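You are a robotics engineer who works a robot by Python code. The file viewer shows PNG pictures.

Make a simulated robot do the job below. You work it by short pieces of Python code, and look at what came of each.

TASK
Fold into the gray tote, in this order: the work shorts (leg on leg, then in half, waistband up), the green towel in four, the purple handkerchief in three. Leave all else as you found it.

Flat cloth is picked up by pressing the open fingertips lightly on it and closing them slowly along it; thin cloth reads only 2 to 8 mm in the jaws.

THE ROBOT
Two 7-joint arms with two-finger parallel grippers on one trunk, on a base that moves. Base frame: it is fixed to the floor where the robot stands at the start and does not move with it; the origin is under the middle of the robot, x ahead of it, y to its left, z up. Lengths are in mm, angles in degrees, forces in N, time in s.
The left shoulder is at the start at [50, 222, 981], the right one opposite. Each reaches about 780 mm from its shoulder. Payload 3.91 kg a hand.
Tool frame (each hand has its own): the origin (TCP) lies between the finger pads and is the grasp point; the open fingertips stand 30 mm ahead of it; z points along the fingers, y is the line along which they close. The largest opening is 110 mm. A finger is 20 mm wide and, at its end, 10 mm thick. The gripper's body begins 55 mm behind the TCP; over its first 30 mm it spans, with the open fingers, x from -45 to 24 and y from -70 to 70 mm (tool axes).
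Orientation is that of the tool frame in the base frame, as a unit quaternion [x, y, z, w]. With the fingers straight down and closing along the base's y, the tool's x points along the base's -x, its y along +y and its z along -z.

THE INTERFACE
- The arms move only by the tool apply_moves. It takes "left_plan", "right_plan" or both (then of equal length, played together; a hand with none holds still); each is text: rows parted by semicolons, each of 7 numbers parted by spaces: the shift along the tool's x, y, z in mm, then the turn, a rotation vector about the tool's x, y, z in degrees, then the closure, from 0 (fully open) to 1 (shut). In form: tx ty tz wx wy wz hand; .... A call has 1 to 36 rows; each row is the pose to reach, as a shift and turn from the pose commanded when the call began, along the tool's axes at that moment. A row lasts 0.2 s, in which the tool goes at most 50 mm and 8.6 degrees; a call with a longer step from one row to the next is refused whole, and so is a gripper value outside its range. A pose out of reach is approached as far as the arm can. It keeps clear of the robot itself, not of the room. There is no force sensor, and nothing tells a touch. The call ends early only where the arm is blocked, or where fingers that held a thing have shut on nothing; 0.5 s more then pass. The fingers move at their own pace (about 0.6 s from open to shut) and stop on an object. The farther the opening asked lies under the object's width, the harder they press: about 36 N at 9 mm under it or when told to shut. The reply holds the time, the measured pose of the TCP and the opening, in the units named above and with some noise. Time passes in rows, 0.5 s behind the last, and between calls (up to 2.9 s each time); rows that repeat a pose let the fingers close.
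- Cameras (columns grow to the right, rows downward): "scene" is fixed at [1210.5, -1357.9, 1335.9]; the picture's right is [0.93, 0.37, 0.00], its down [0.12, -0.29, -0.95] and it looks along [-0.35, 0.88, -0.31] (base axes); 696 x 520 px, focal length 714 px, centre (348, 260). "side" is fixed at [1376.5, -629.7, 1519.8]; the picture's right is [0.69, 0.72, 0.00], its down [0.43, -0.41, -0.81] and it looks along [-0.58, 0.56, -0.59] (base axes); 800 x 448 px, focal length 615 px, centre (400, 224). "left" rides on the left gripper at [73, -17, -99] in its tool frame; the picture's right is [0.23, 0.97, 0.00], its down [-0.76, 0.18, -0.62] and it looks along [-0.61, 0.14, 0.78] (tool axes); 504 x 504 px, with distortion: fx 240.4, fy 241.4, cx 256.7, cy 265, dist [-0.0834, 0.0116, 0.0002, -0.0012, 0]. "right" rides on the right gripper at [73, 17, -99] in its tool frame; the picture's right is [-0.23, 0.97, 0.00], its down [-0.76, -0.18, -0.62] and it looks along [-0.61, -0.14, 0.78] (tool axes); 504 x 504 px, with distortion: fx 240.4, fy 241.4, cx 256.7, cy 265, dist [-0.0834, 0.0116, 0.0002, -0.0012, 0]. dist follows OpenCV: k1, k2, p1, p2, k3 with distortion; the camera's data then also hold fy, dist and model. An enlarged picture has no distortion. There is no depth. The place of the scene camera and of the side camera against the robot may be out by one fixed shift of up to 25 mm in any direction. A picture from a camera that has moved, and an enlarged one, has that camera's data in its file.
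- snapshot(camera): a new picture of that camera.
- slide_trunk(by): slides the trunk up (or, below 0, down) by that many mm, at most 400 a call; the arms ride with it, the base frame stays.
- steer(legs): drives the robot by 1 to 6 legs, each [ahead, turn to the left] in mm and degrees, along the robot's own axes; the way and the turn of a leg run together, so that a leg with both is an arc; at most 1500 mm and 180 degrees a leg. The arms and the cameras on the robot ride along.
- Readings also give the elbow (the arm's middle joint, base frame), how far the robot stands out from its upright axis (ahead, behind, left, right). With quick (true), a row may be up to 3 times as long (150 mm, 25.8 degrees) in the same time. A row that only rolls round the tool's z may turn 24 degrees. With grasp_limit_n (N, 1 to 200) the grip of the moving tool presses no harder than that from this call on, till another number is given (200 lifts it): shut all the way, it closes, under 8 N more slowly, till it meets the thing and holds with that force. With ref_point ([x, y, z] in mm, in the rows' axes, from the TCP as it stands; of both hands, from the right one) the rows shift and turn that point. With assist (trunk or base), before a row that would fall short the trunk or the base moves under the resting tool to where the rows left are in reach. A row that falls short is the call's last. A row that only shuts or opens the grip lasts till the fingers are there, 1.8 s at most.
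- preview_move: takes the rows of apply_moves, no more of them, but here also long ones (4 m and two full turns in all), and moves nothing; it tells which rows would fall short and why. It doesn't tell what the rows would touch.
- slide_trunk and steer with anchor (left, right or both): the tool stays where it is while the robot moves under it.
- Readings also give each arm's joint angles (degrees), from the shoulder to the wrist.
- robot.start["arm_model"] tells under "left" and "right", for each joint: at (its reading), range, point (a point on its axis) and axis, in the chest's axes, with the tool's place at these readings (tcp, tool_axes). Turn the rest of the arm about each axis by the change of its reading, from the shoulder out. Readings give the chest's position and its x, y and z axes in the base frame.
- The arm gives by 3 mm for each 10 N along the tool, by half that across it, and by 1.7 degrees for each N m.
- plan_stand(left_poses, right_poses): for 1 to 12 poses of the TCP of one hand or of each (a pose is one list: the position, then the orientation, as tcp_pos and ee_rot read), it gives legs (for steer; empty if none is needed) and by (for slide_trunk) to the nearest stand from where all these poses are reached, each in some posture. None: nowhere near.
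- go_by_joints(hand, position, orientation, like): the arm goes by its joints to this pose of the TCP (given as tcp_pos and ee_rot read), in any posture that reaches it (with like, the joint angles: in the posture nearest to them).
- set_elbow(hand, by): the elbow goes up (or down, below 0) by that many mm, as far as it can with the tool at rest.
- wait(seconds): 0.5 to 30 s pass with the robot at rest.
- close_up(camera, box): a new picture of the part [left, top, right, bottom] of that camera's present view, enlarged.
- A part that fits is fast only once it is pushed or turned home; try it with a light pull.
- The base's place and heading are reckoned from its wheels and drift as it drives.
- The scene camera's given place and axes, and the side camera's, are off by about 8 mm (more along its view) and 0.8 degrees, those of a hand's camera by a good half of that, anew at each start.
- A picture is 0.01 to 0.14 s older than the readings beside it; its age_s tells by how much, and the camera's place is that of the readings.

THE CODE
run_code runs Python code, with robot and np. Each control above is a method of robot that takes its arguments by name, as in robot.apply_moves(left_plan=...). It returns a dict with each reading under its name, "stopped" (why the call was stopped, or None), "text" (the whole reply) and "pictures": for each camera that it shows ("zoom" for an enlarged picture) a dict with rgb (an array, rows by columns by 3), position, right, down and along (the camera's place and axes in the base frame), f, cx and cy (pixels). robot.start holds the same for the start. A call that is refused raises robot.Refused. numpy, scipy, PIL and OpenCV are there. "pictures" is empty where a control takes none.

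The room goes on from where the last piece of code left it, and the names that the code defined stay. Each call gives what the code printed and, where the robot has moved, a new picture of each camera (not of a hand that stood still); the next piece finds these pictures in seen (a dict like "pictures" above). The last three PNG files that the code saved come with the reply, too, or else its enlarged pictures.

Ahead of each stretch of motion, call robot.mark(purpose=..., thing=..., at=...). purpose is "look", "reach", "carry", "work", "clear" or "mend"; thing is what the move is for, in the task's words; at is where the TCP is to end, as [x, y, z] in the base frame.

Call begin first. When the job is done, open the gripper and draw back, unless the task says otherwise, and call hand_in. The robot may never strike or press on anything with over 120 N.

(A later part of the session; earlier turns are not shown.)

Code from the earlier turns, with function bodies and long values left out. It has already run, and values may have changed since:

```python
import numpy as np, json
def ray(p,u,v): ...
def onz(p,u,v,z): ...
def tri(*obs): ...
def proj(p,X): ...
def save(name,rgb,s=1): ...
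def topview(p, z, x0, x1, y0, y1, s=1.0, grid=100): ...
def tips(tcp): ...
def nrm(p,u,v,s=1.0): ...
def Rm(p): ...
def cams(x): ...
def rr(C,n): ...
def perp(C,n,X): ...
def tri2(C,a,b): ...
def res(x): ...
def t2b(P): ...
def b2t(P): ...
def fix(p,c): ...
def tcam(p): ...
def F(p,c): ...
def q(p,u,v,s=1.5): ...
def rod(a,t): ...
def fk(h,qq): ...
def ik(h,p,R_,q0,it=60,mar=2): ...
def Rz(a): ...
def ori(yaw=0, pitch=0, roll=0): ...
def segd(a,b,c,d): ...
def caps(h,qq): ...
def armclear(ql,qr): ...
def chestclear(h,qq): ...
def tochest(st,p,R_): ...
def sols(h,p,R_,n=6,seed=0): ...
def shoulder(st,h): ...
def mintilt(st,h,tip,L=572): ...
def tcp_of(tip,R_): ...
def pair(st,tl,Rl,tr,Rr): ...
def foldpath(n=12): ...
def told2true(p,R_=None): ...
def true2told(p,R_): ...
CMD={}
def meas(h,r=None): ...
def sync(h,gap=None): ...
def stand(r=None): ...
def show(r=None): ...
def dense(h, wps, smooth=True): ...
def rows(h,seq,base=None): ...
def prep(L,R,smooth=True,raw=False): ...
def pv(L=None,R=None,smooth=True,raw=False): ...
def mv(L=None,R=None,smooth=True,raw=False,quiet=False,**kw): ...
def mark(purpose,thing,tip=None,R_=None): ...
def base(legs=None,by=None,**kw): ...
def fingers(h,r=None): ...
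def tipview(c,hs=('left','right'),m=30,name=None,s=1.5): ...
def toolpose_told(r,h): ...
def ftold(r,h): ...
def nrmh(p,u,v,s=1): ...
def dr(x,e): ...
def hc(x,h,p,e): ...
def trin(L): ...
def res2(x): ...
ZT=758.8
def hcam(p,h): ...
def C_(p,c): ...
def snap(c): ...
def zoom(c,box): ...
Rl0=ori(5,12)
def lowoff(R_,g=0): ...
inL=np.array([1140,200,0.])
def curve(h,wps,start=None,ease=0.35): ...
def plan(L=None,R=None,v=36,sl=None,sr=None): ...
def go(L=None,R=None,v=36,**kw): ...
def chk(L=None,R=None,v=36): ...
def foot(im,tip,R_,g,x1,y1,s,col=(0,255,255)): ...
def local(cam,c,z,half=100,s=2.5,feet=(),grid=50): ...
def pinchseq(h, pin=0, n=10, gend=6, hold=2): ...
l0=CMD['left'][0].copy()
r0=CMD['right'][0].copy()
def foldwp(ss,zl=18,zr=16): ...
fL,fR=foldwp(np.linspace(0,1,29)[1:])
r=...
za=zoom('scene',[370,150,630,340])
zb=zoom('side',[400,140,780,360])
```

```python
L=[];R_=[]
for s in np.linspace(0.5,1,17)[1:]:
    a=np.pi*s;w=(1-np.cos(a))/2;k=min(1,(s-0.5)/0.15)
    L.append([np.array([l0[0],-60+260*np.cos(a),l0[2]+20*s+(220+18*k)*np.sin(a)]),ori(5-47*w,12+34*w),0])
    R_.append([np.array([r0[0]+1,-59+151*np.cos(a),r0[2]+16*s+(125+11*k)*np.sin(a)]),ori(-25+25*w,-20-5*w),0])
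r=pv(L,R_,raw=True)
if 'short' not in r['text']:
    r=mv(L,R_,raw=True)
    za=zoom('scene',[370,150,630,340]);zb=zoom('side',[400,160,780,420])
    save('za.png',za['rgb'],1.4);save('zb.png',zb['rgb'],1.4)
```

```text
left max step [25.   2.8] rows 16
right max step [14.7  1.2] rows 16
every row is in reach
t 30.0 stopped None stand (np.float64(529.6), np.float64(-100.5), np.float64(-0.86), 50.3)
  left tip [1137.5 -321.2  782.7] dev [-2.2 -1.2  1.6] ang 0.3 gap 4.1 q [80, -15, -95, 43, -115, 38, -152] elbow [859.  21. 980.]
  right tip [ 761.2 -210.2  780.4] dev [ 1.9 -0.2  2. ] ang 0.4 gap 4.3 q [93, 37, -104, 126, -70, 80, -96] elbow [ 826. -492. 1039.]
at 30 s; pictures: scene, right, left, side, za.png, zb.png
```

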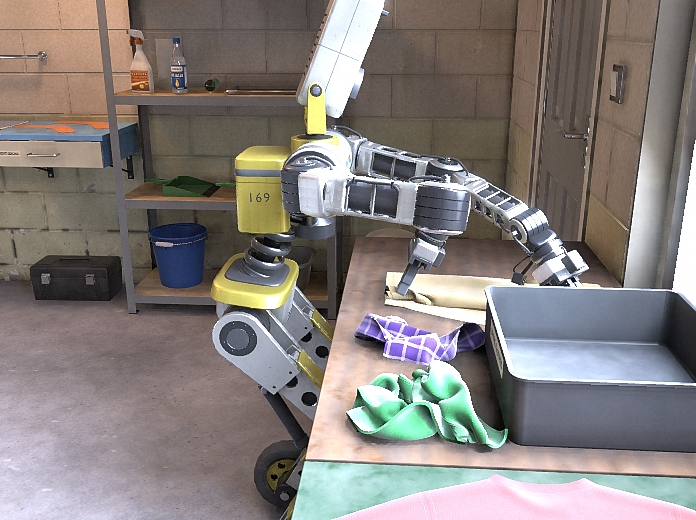

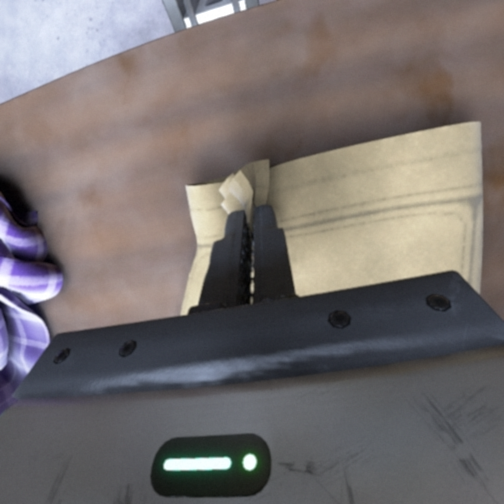

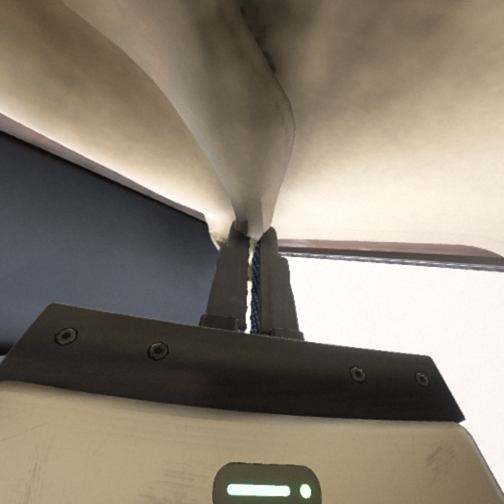

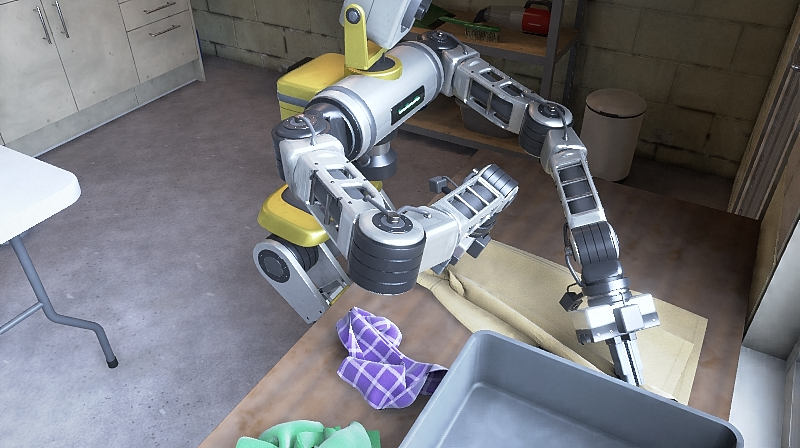

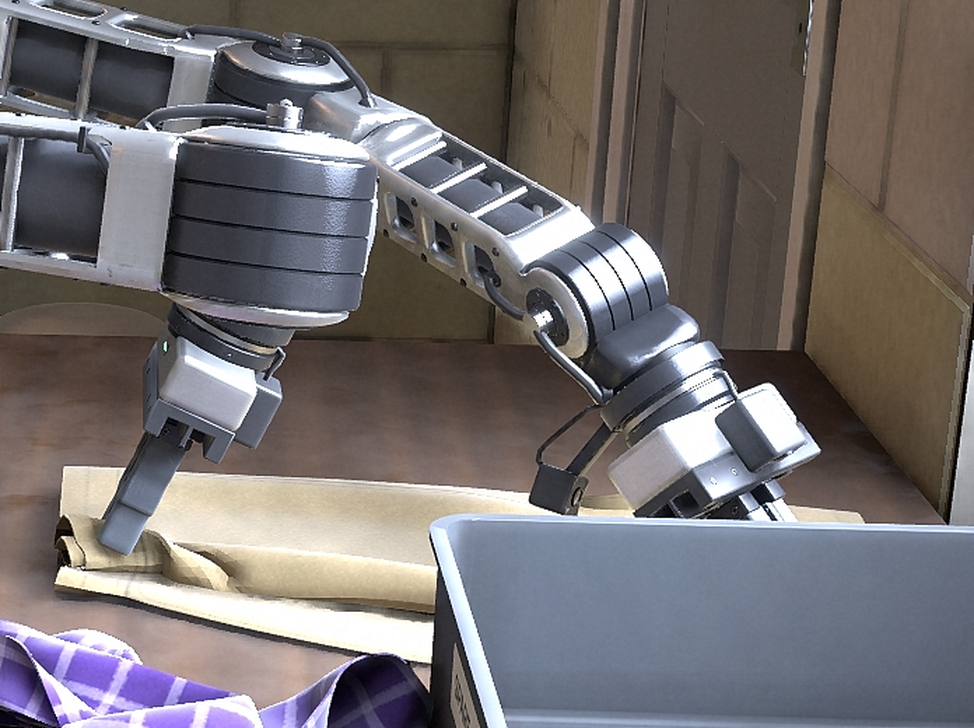

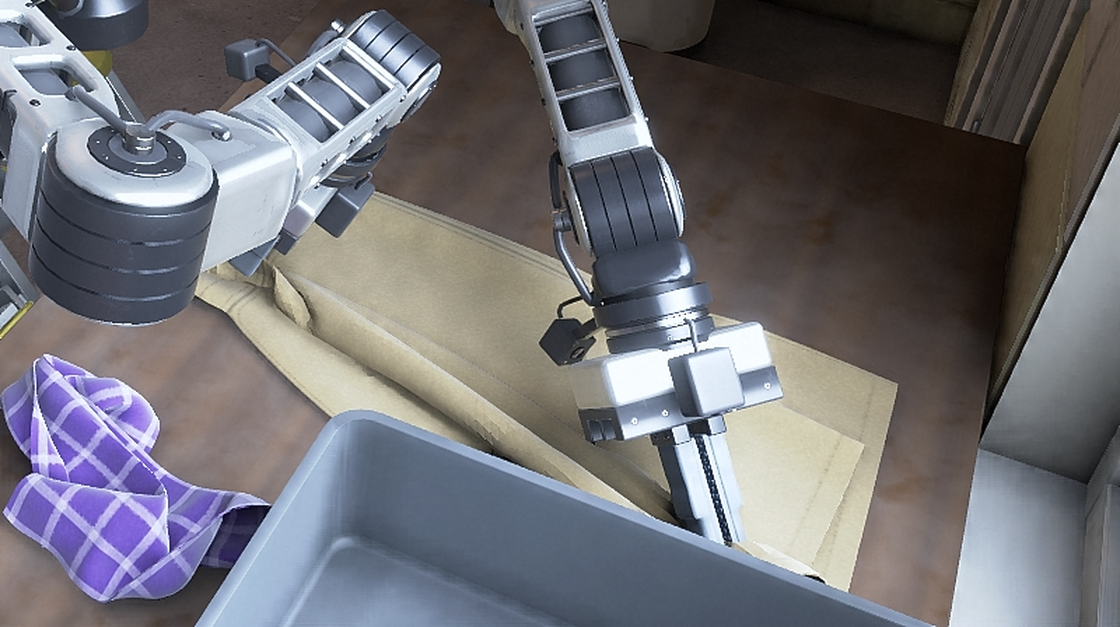

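```python
print(onz(*q(zb,863,446,1.4),768).round(),onz(*q(zb,897,384,1.4),763).round(),onz(*q(zb,815,560,1.4),770).round(),onz(*q(zb,375,193,1.4),770).round())
HL=snap('left');HR=snap('right');SD=zoom('side',[400,160,780,420])
save('top.png',np.hstack([topview(SD,ZT+9,680,1270,-420,20,1.3),topview(HR,ZT+9,680,1270,-420,20,1.3)]))
za=zoom('left',[0,100,504,340]);save('za.png',za['rgb'],2)
zc=zoom('side',[590,300,730,420]);save('zc.png',zc['rgb'],1.4)
```

```text
[1197. -165.  768.] [1209.  -86.  763.] [1186. -280.  770.] [810. -72. 770.]
at 30 s; pictures: top.png, za.png, zc.png
```

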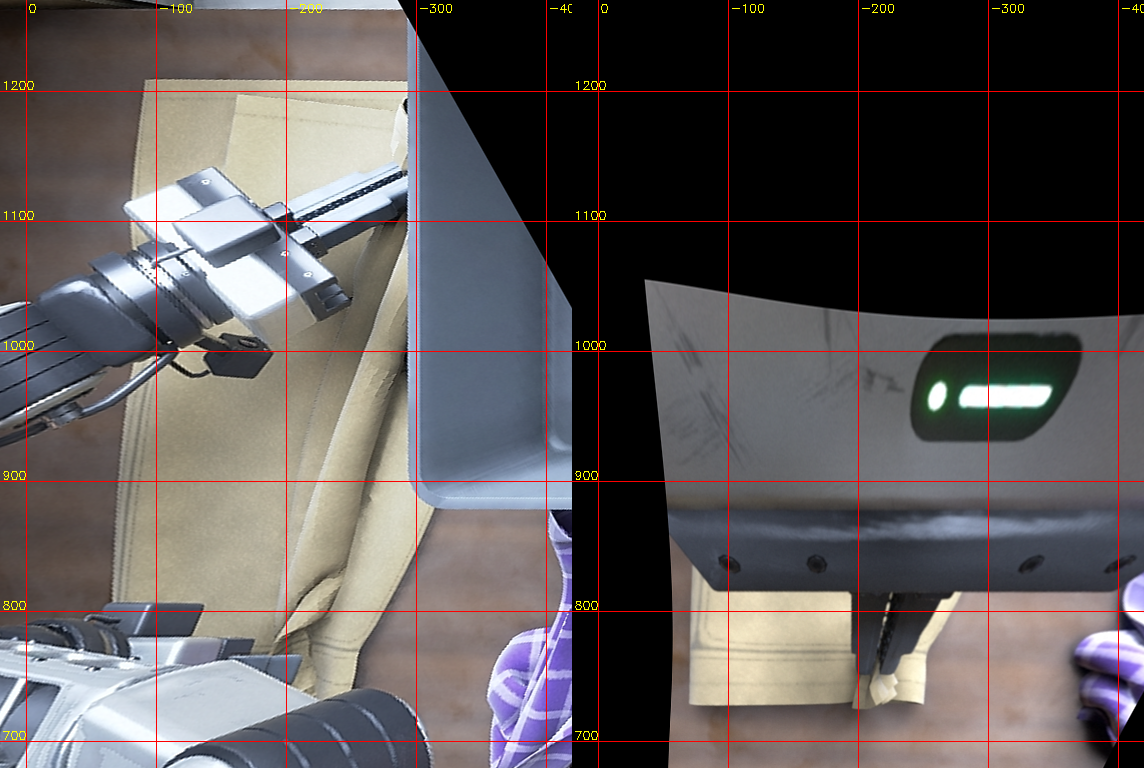

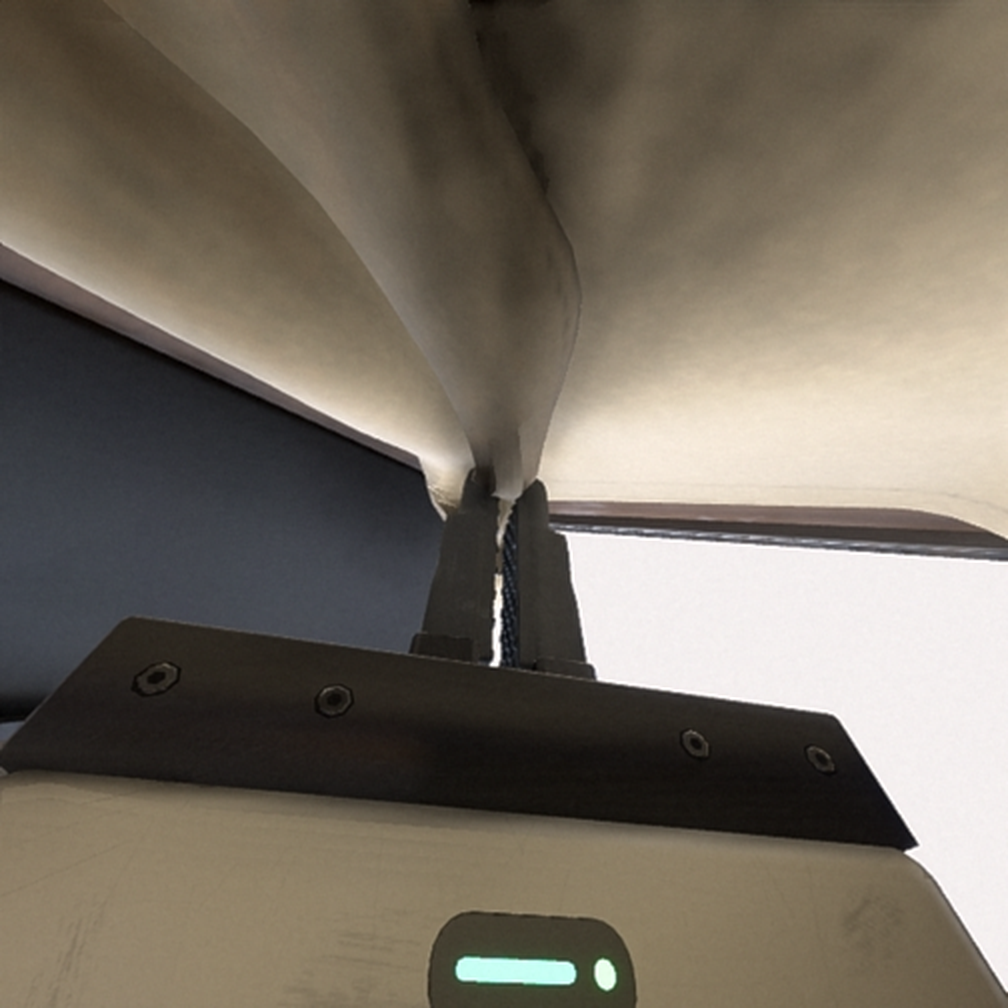

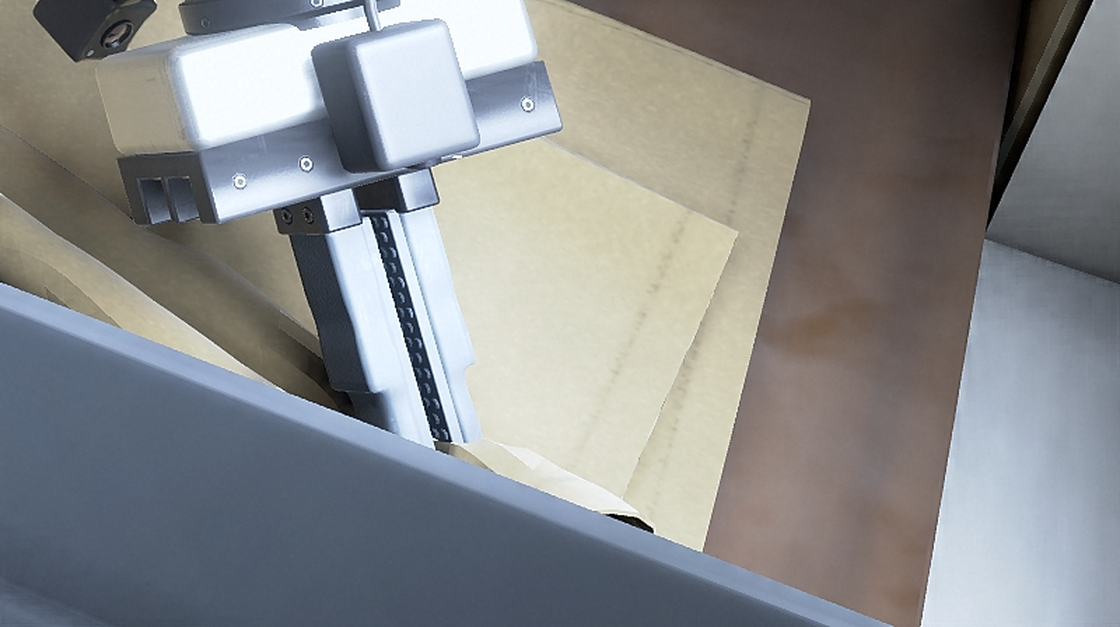

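```python
WL=[([1139,-245,900],ori(-32,40),0),([1139,-150,980],ori(-18,32),0),([1139,-80,1003],ori(-8,28),0)]
WR=[([760,-160,850],ori(-5,-24),0),([760,-85,888],ori(-8,-22),0)]
L1,R1_=plan(WL,WR,v=28)
WL2=[([1140,-150,962],ori(-12,34),0),([1140,-222,892],ori(-18,40),0),([1140,-264,820],ori(-22,43),0),([1140,-274,786],ori(-22,43),0)]
WR2=[([761,-135,862],ori(-6,-24),0),([761,-175,815],ori(-4,-25),0),([761,-188,782],ori(-4,-25),0)]
L2,R2_=plan(WL2,WR2,v=24,sl=L1[-1],sr=R1_[-1])
r=pv(L1+L2,R1_+R2_,raw=True)
if 'short' not in r['text']:
    mark('mend','work shorts',L2[-1][0],L2[-1][1])
    r=mv(L1,R1_,raw=True)
    za=zoom('scene',[370,150,630,340]);zb=zoom('side',[400,140,780,400])
    save('za.png',za['rgb'],1.4);save('zb.png',zb['rgb'],1.4)
```

```text
left max step [33.3  4.3] rows 25
right max step [17.1  1.1] rows 25
every row is in reach
t 32.8 stopped None stand (np.float64(529.6), np.float64(-100.5), np.float64(-0.86), 50.1)
  left tip [1138.3  -81.3 1002.4] dev [-0.7 -1.3 -0.6] ang 0.4 gap 4.1 q [108, 11, -86, 64, -97, 85, -134] elbow [ 864.  153. 1123.]
  right tip [760.9 -84.4 888.8] dev [0.9 0.6 0.8] ang 0.2 gap 4.3 q [105, 15, -92, 113, -54, 81, -77] elbow [ 861. -384. 1107.]
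at 34 s; pictures: scene, right, left, side, za.png, zb.png
```

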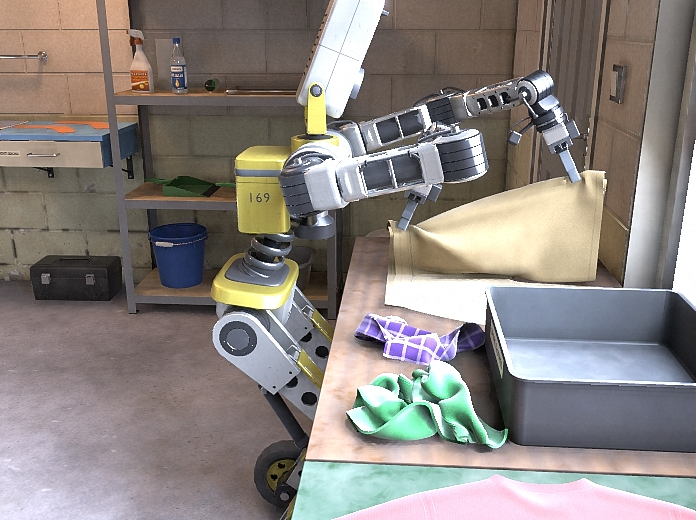

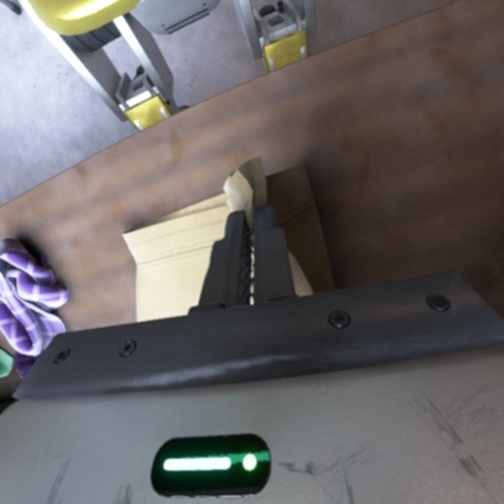

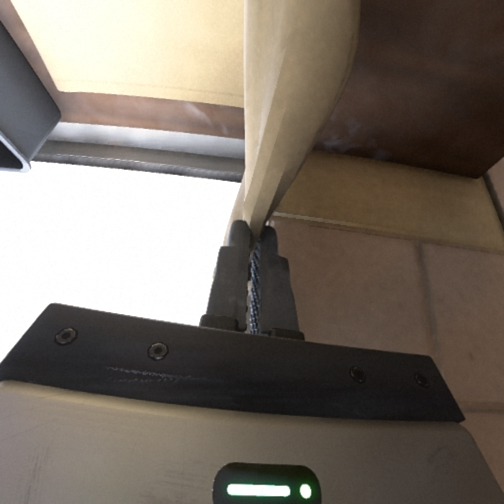

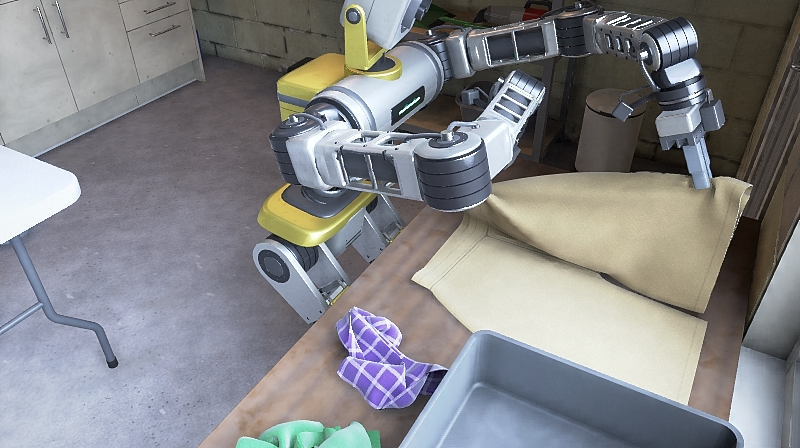

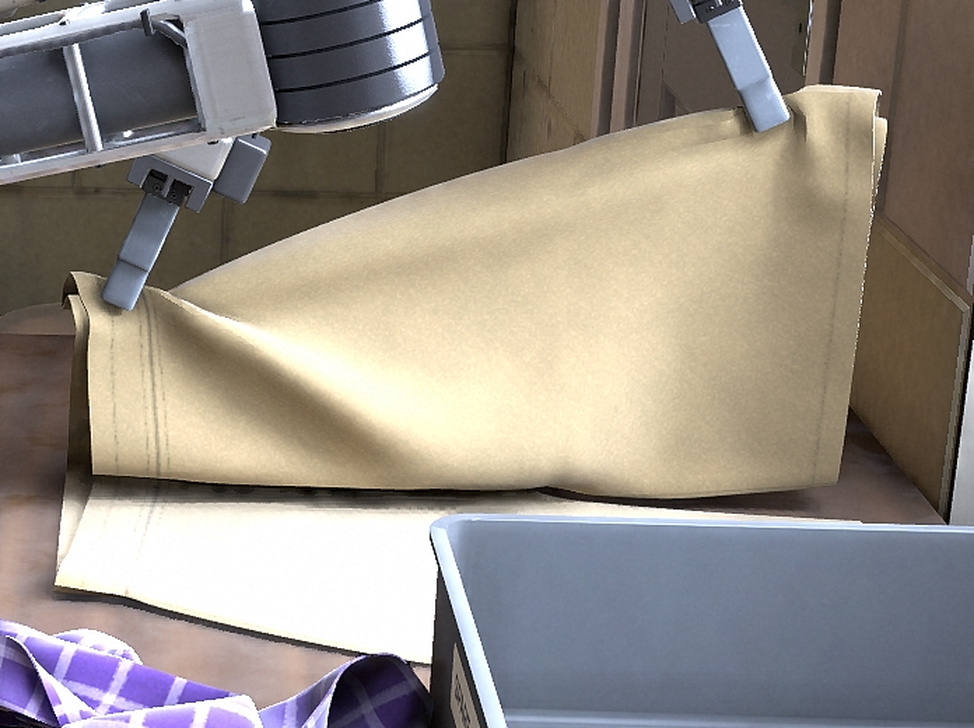

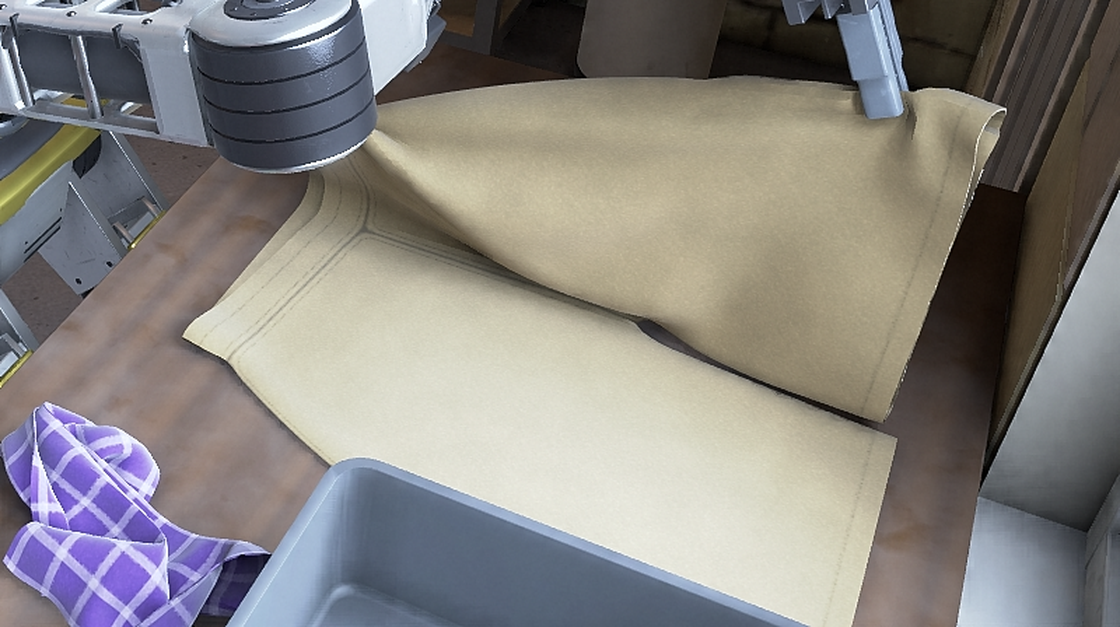

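```python
c,e=tri(q(za,836,485,1.4),q(zb,884,421,1.4));print(c,e)
dv=float(np.clip(-84-c[1],-15,20))
WL2=[([1140,-84+dv,978],ori(-9,29),0),([1140,-140+dv,945],ori(-12,34),0),([1140,-212+dv/2,885],ori(-18,40),0)]
WR2=[([760,-100,878],ori(-7,-23),0),([761,-160,838],ori(-5,-24),0)]
r=go(WL2,WR2,v=22)
za=zoom('scene',[370,150,630,340]);zb=zoom('side',[400,140,780,400])
save('za.png',za['rgb'],1.4);save('zb.png',zb['rgb'],1.4)
```

```text
[1194.  -106.8  788.4] [3.9, 3.9]
t 37.7 stopped None stand (np.float64(529.6), np.float64(-100.5), np.float64(-0.86), 50.0)
  left tip [1139.5 -202.7  885. ] dev [-0.5 -0.7 -0. ] ang 0.2 gap 4.1 q [95, 1, -93, 69, -117, 65, -122] elbow [ 879.  102. 1055.]
  right tip [ 761.4 -160.2  838.5] dev [ 0.4 -0.2  0.5] ang 0.2 gap 4.3 q [100, 29, -98, 123, -60, 80, -86] elbow [ 843. -455. 1073.]
at 38 s; pictures: scene, right, left, side, za.png, zb.png
```

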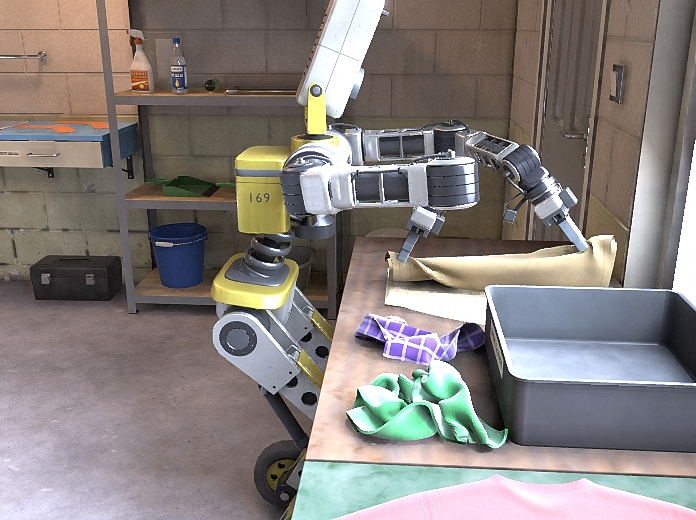

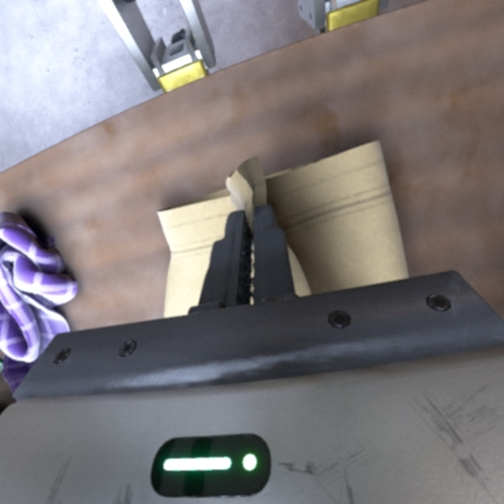

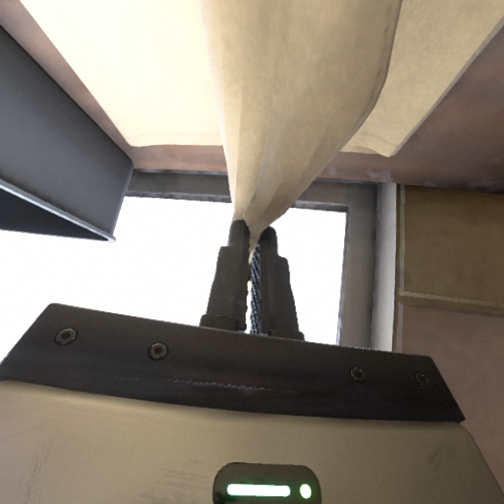

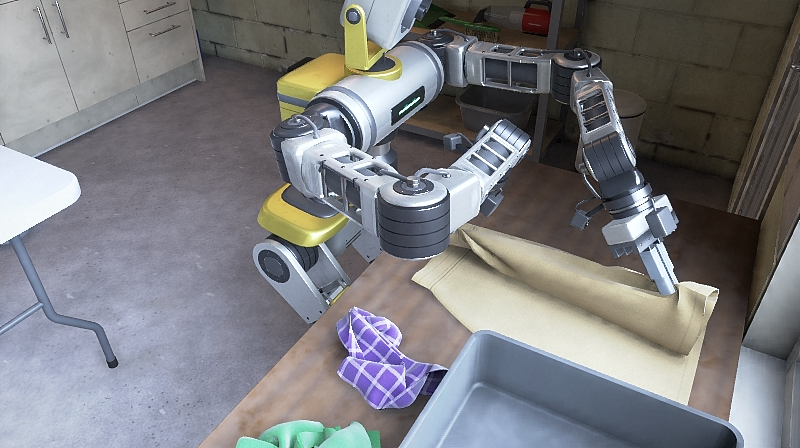

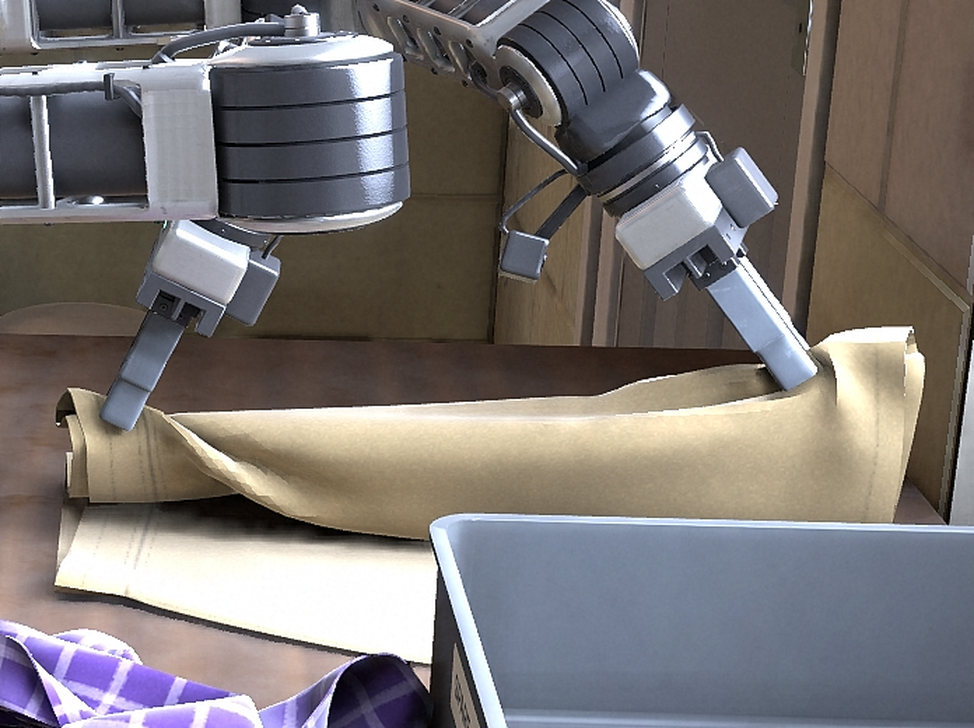

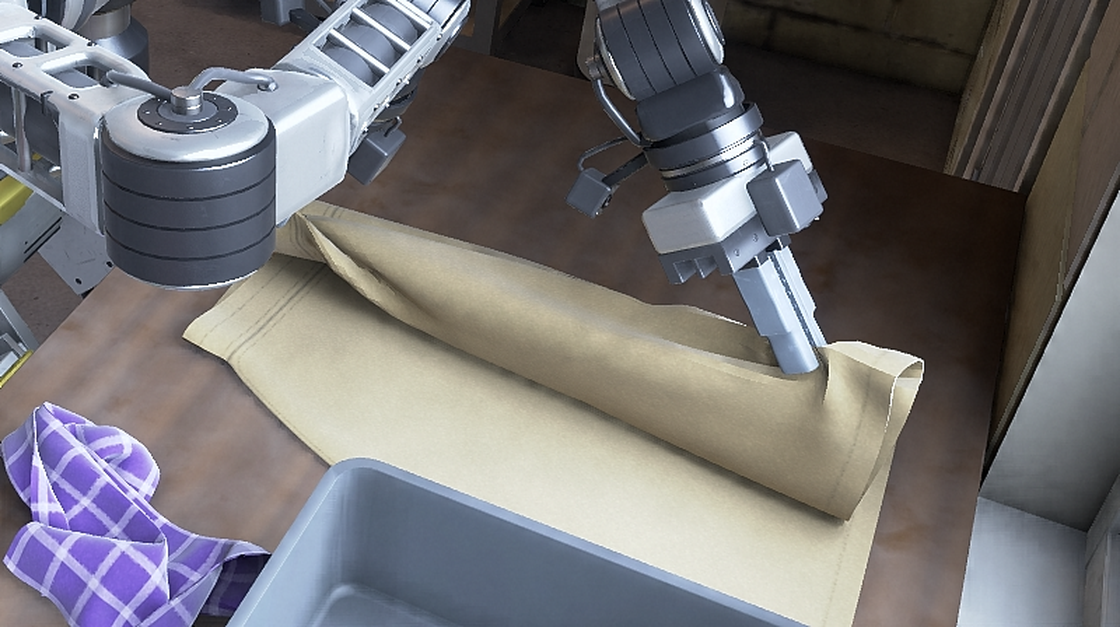

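```python
show()
HL=snap('left');HR=snap('right')
save('top.png',np.hstack([topview(HL,ZT+8,680,1270,-420,20,1.3),topview(HR,ZT+8,680,1270,-420,20,1.3)]))
zl=zoom('left',[280,0,504,224]);save('zl.png',zl['rgb'],2)
print(tri(q(za,893,521,1.4),q(zb,846,520,1.4)),onz(*q(zb,846,520,1.4),770).round())
```

```text
t 37.7 stopped None stand (np.float64(529.6), np.float64(-100.5), np.float64(-0.86), 50.0)
  left tip [1139.5 -202.7  885. ] dev [-0.5 -0.7 -0. ] ang 0.2 gap 4.1 q [95, 1, -93, 69, -117, 65, -122] elbow [ 879.  102. 1055.]
  right tip [ 761.4 -160.2  838.5] dev [ 0.4 -0.2  0.5] ang 0.2 gap 4.3 q [100, 29, -98, 123, -60, 80, -86] elbow [ 843. -455. 1073.]
(array([1184.9, -246.8,  818.6]), [2.1, 2.1]) [1191. -196.  770.]
at 38 s; pictures: top.png, zl.png
```

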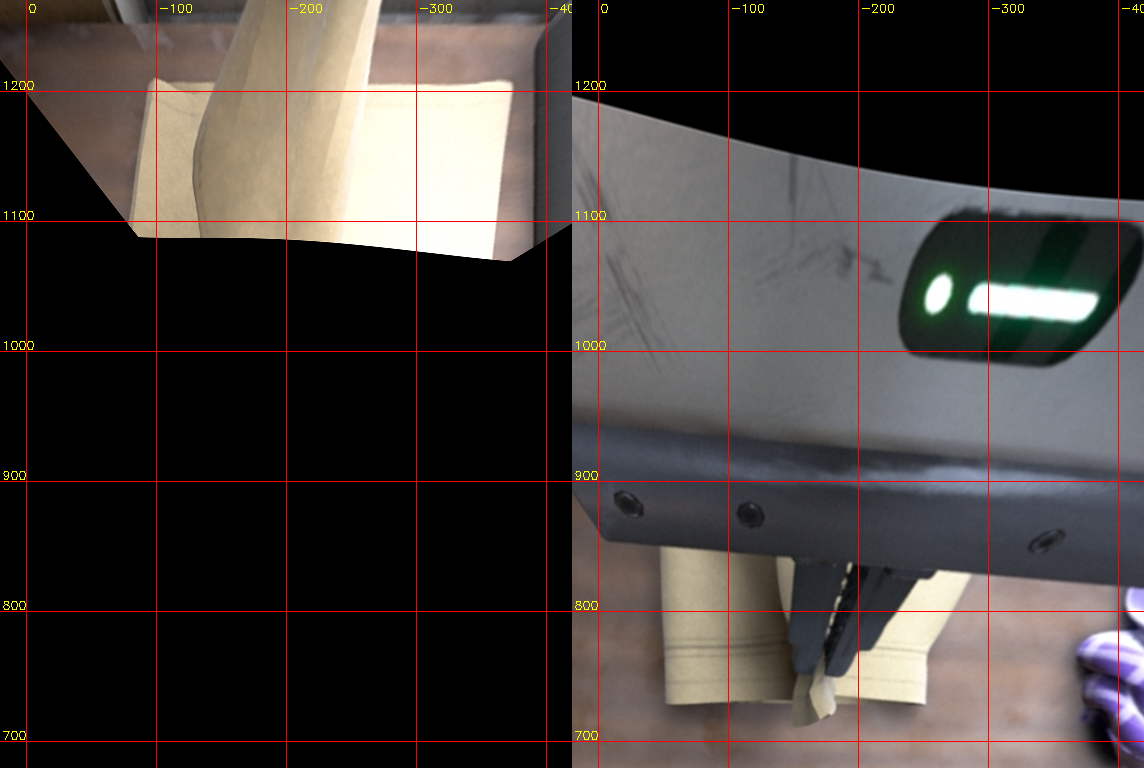

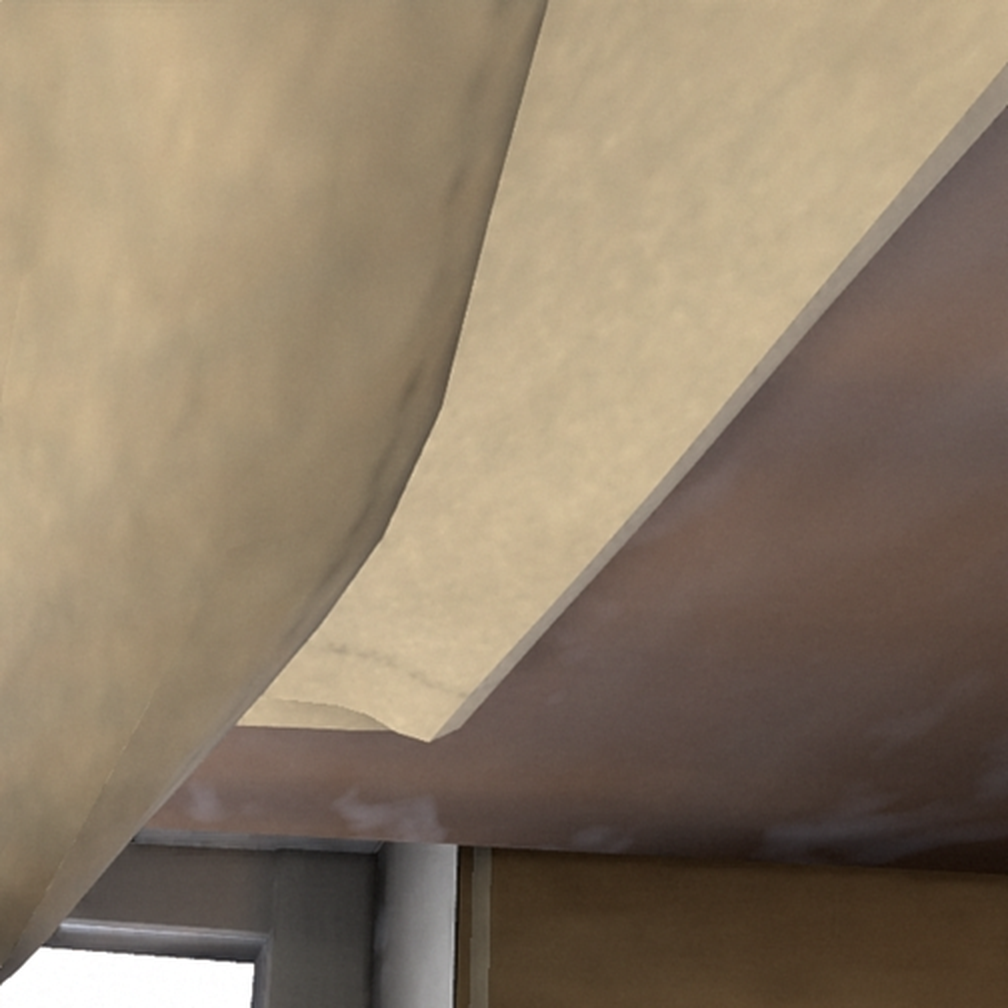

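```python
mark('work','work shorts',[1140,-276,792],ori(-22,43))
r=go([([1140,-256,830],ori(-21,42),0),([1140,-276,792],ori(-22,43),0)],[([761,-182,806],ori(-4,-25),0),([761,-190,784],ori(-4,-25),0)],v=20)
zb=zoom('side',[400,160,780,420]);HR=snap('right')
save('top.png',np.hstack([topview(zb,ZT+9,680,1270,-420,20,1.3),topview(HR,ZT+9,680,1270,-420,20,1.3)]))
```

```text
t 39.9 stopped None stand (np.float64(529.6), np.float64(-100.5), np.float64(-0.86), 50.0)
  left tip [1139.2 -276.2  792.1] dev [-0.8 -0.2  0.1] ang 0.3 gap 4.1 q [85, -13, -99, 52, -126, 52, -121] elbow [ 867.   32. 1001.]
  right tip [ 761.5 -190.6  783.9] dev [ 0.5 -0.6 -0.1] ang 0.3 gap 4.3 q [93, 34, -104, 125, -69, 78, -91] elbow [ 834. -479. 1041.]
at 40 s; pictures: scene, right, left, side, top.png
```

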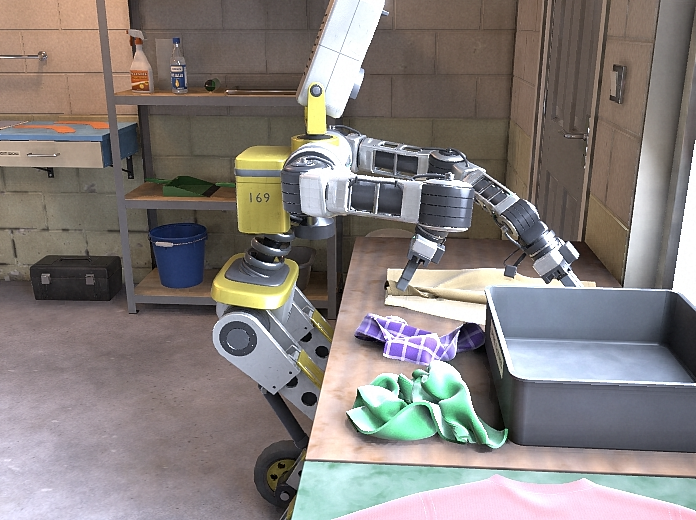

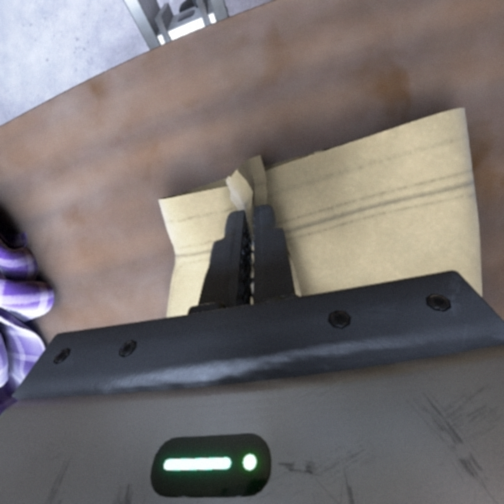

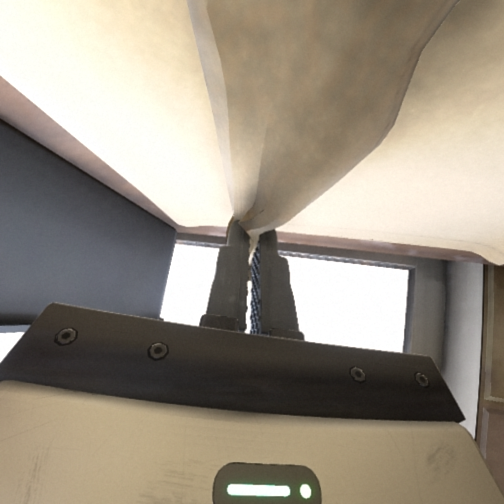

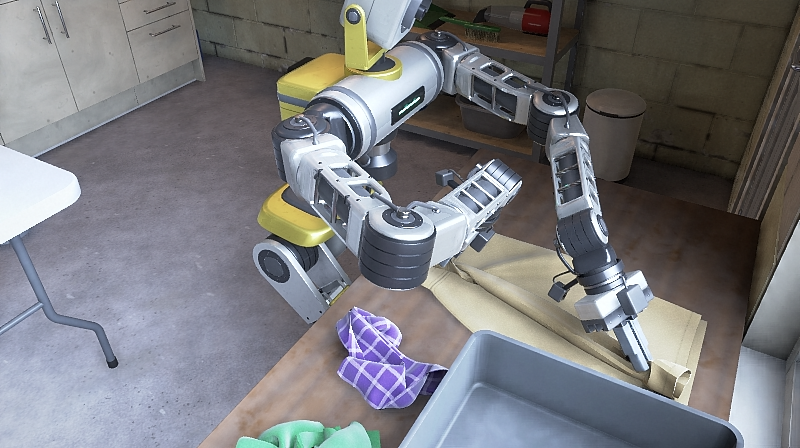

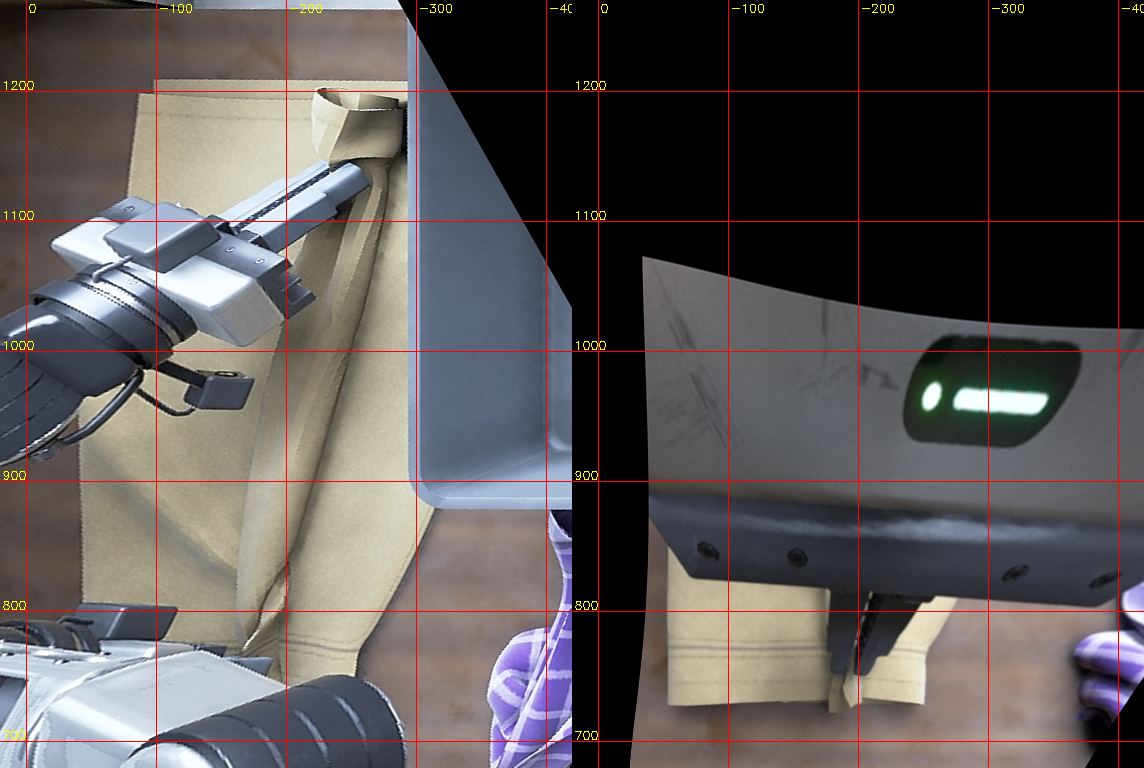

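```python
L1,R1_=plan([([1138,-296,796],ori(-28,44),46),([1134,-330,818],ori(-38,46),46)],[([761,-212,788],None,46),([763,-250,808],None,46)],v=12)
L2,R2_=plan([([1090,-290,890],ori(-35,42),46),([930,-110,950],ori(-10,10),60)],[([780,-275,870],ori(-4,-20),46),([860,-330,960],ori(0,-5),60)],v=36,sl=L1[-1],sr=R1_[-1])
r=pv(L1+L2,R1_+R2_,raw=True)
if 'short' not in r['text']:
    mark('clear','work shorts',L2[-1][0],L2[-1][1])
    r=mv(L1+L2,R1_+R2_,raw=True)
```

```text
left max step [39.7  7. ] rows 19
right max step [23.8  3. ] rows 19
every row is in reach
t 44.5 stopped None stand (np.float64(529.6), np.float64(-100.5), np.float64(-0.86), 50.0)
  left tip [ 929.9 -110.1  950.2] dev [-0.1 -0.1  0.2] ang 0.3 gap 58.6 q [106, 16, -82, 101, -82, 97, -104] elbow [ 863.  180. 1116.]
  right tip [ 860.4 -330.5  960.6] dev [ 0.4 -0.5  0.6] ang 0.3 gap 60.0 q [117, 58, -91, 118, -62, 105, -117] elbow [ 731. -568. 1111.]
at 44 s; pictures: scene, right, left, side
```

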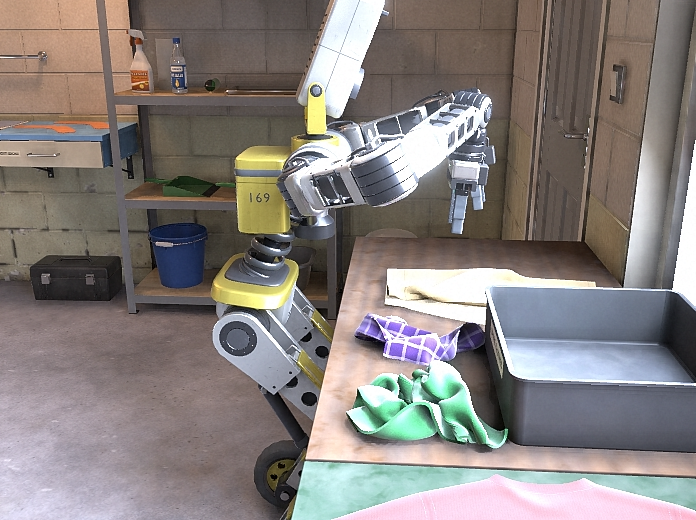

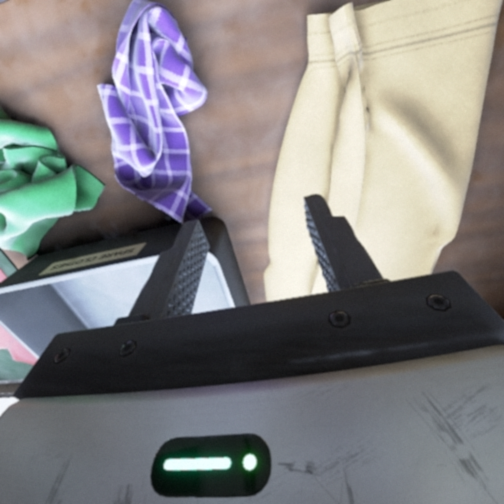

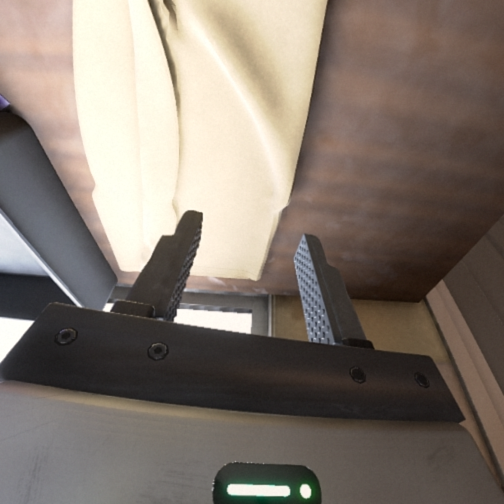

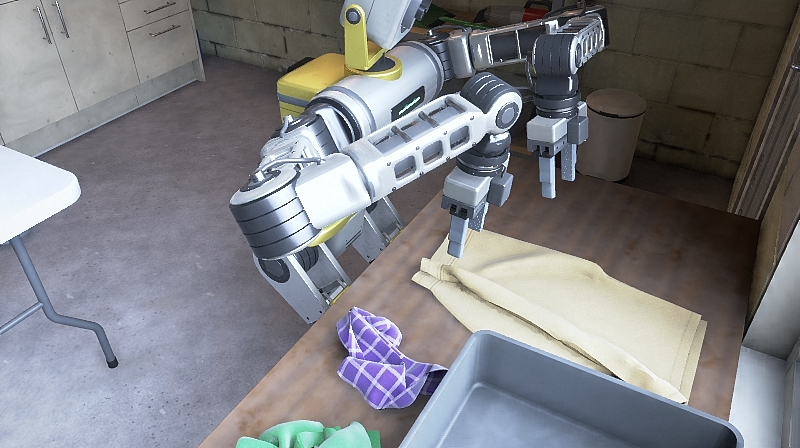

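```python
zb=zoom('side',[400,215,730,420]);za=zoom('scene',[370,240,520,330]);zr=zoom('right',[240,0,504,264]);HL=snap('left');HR=snap('right')
save('zb.png',zb['rgb'],1.5)
save('top.png',np.hstack([topview(HL,ZT+14,680,1270,-420,20,1.3),topview(zr,ZT+14,680,1270,-420,20,1.3)]))
save('za.png',np.hstack([za['rgb'][:504],zr['rgb']]))
```

```text
at 44 s; pictures: zb.png, top.png, za.png
```

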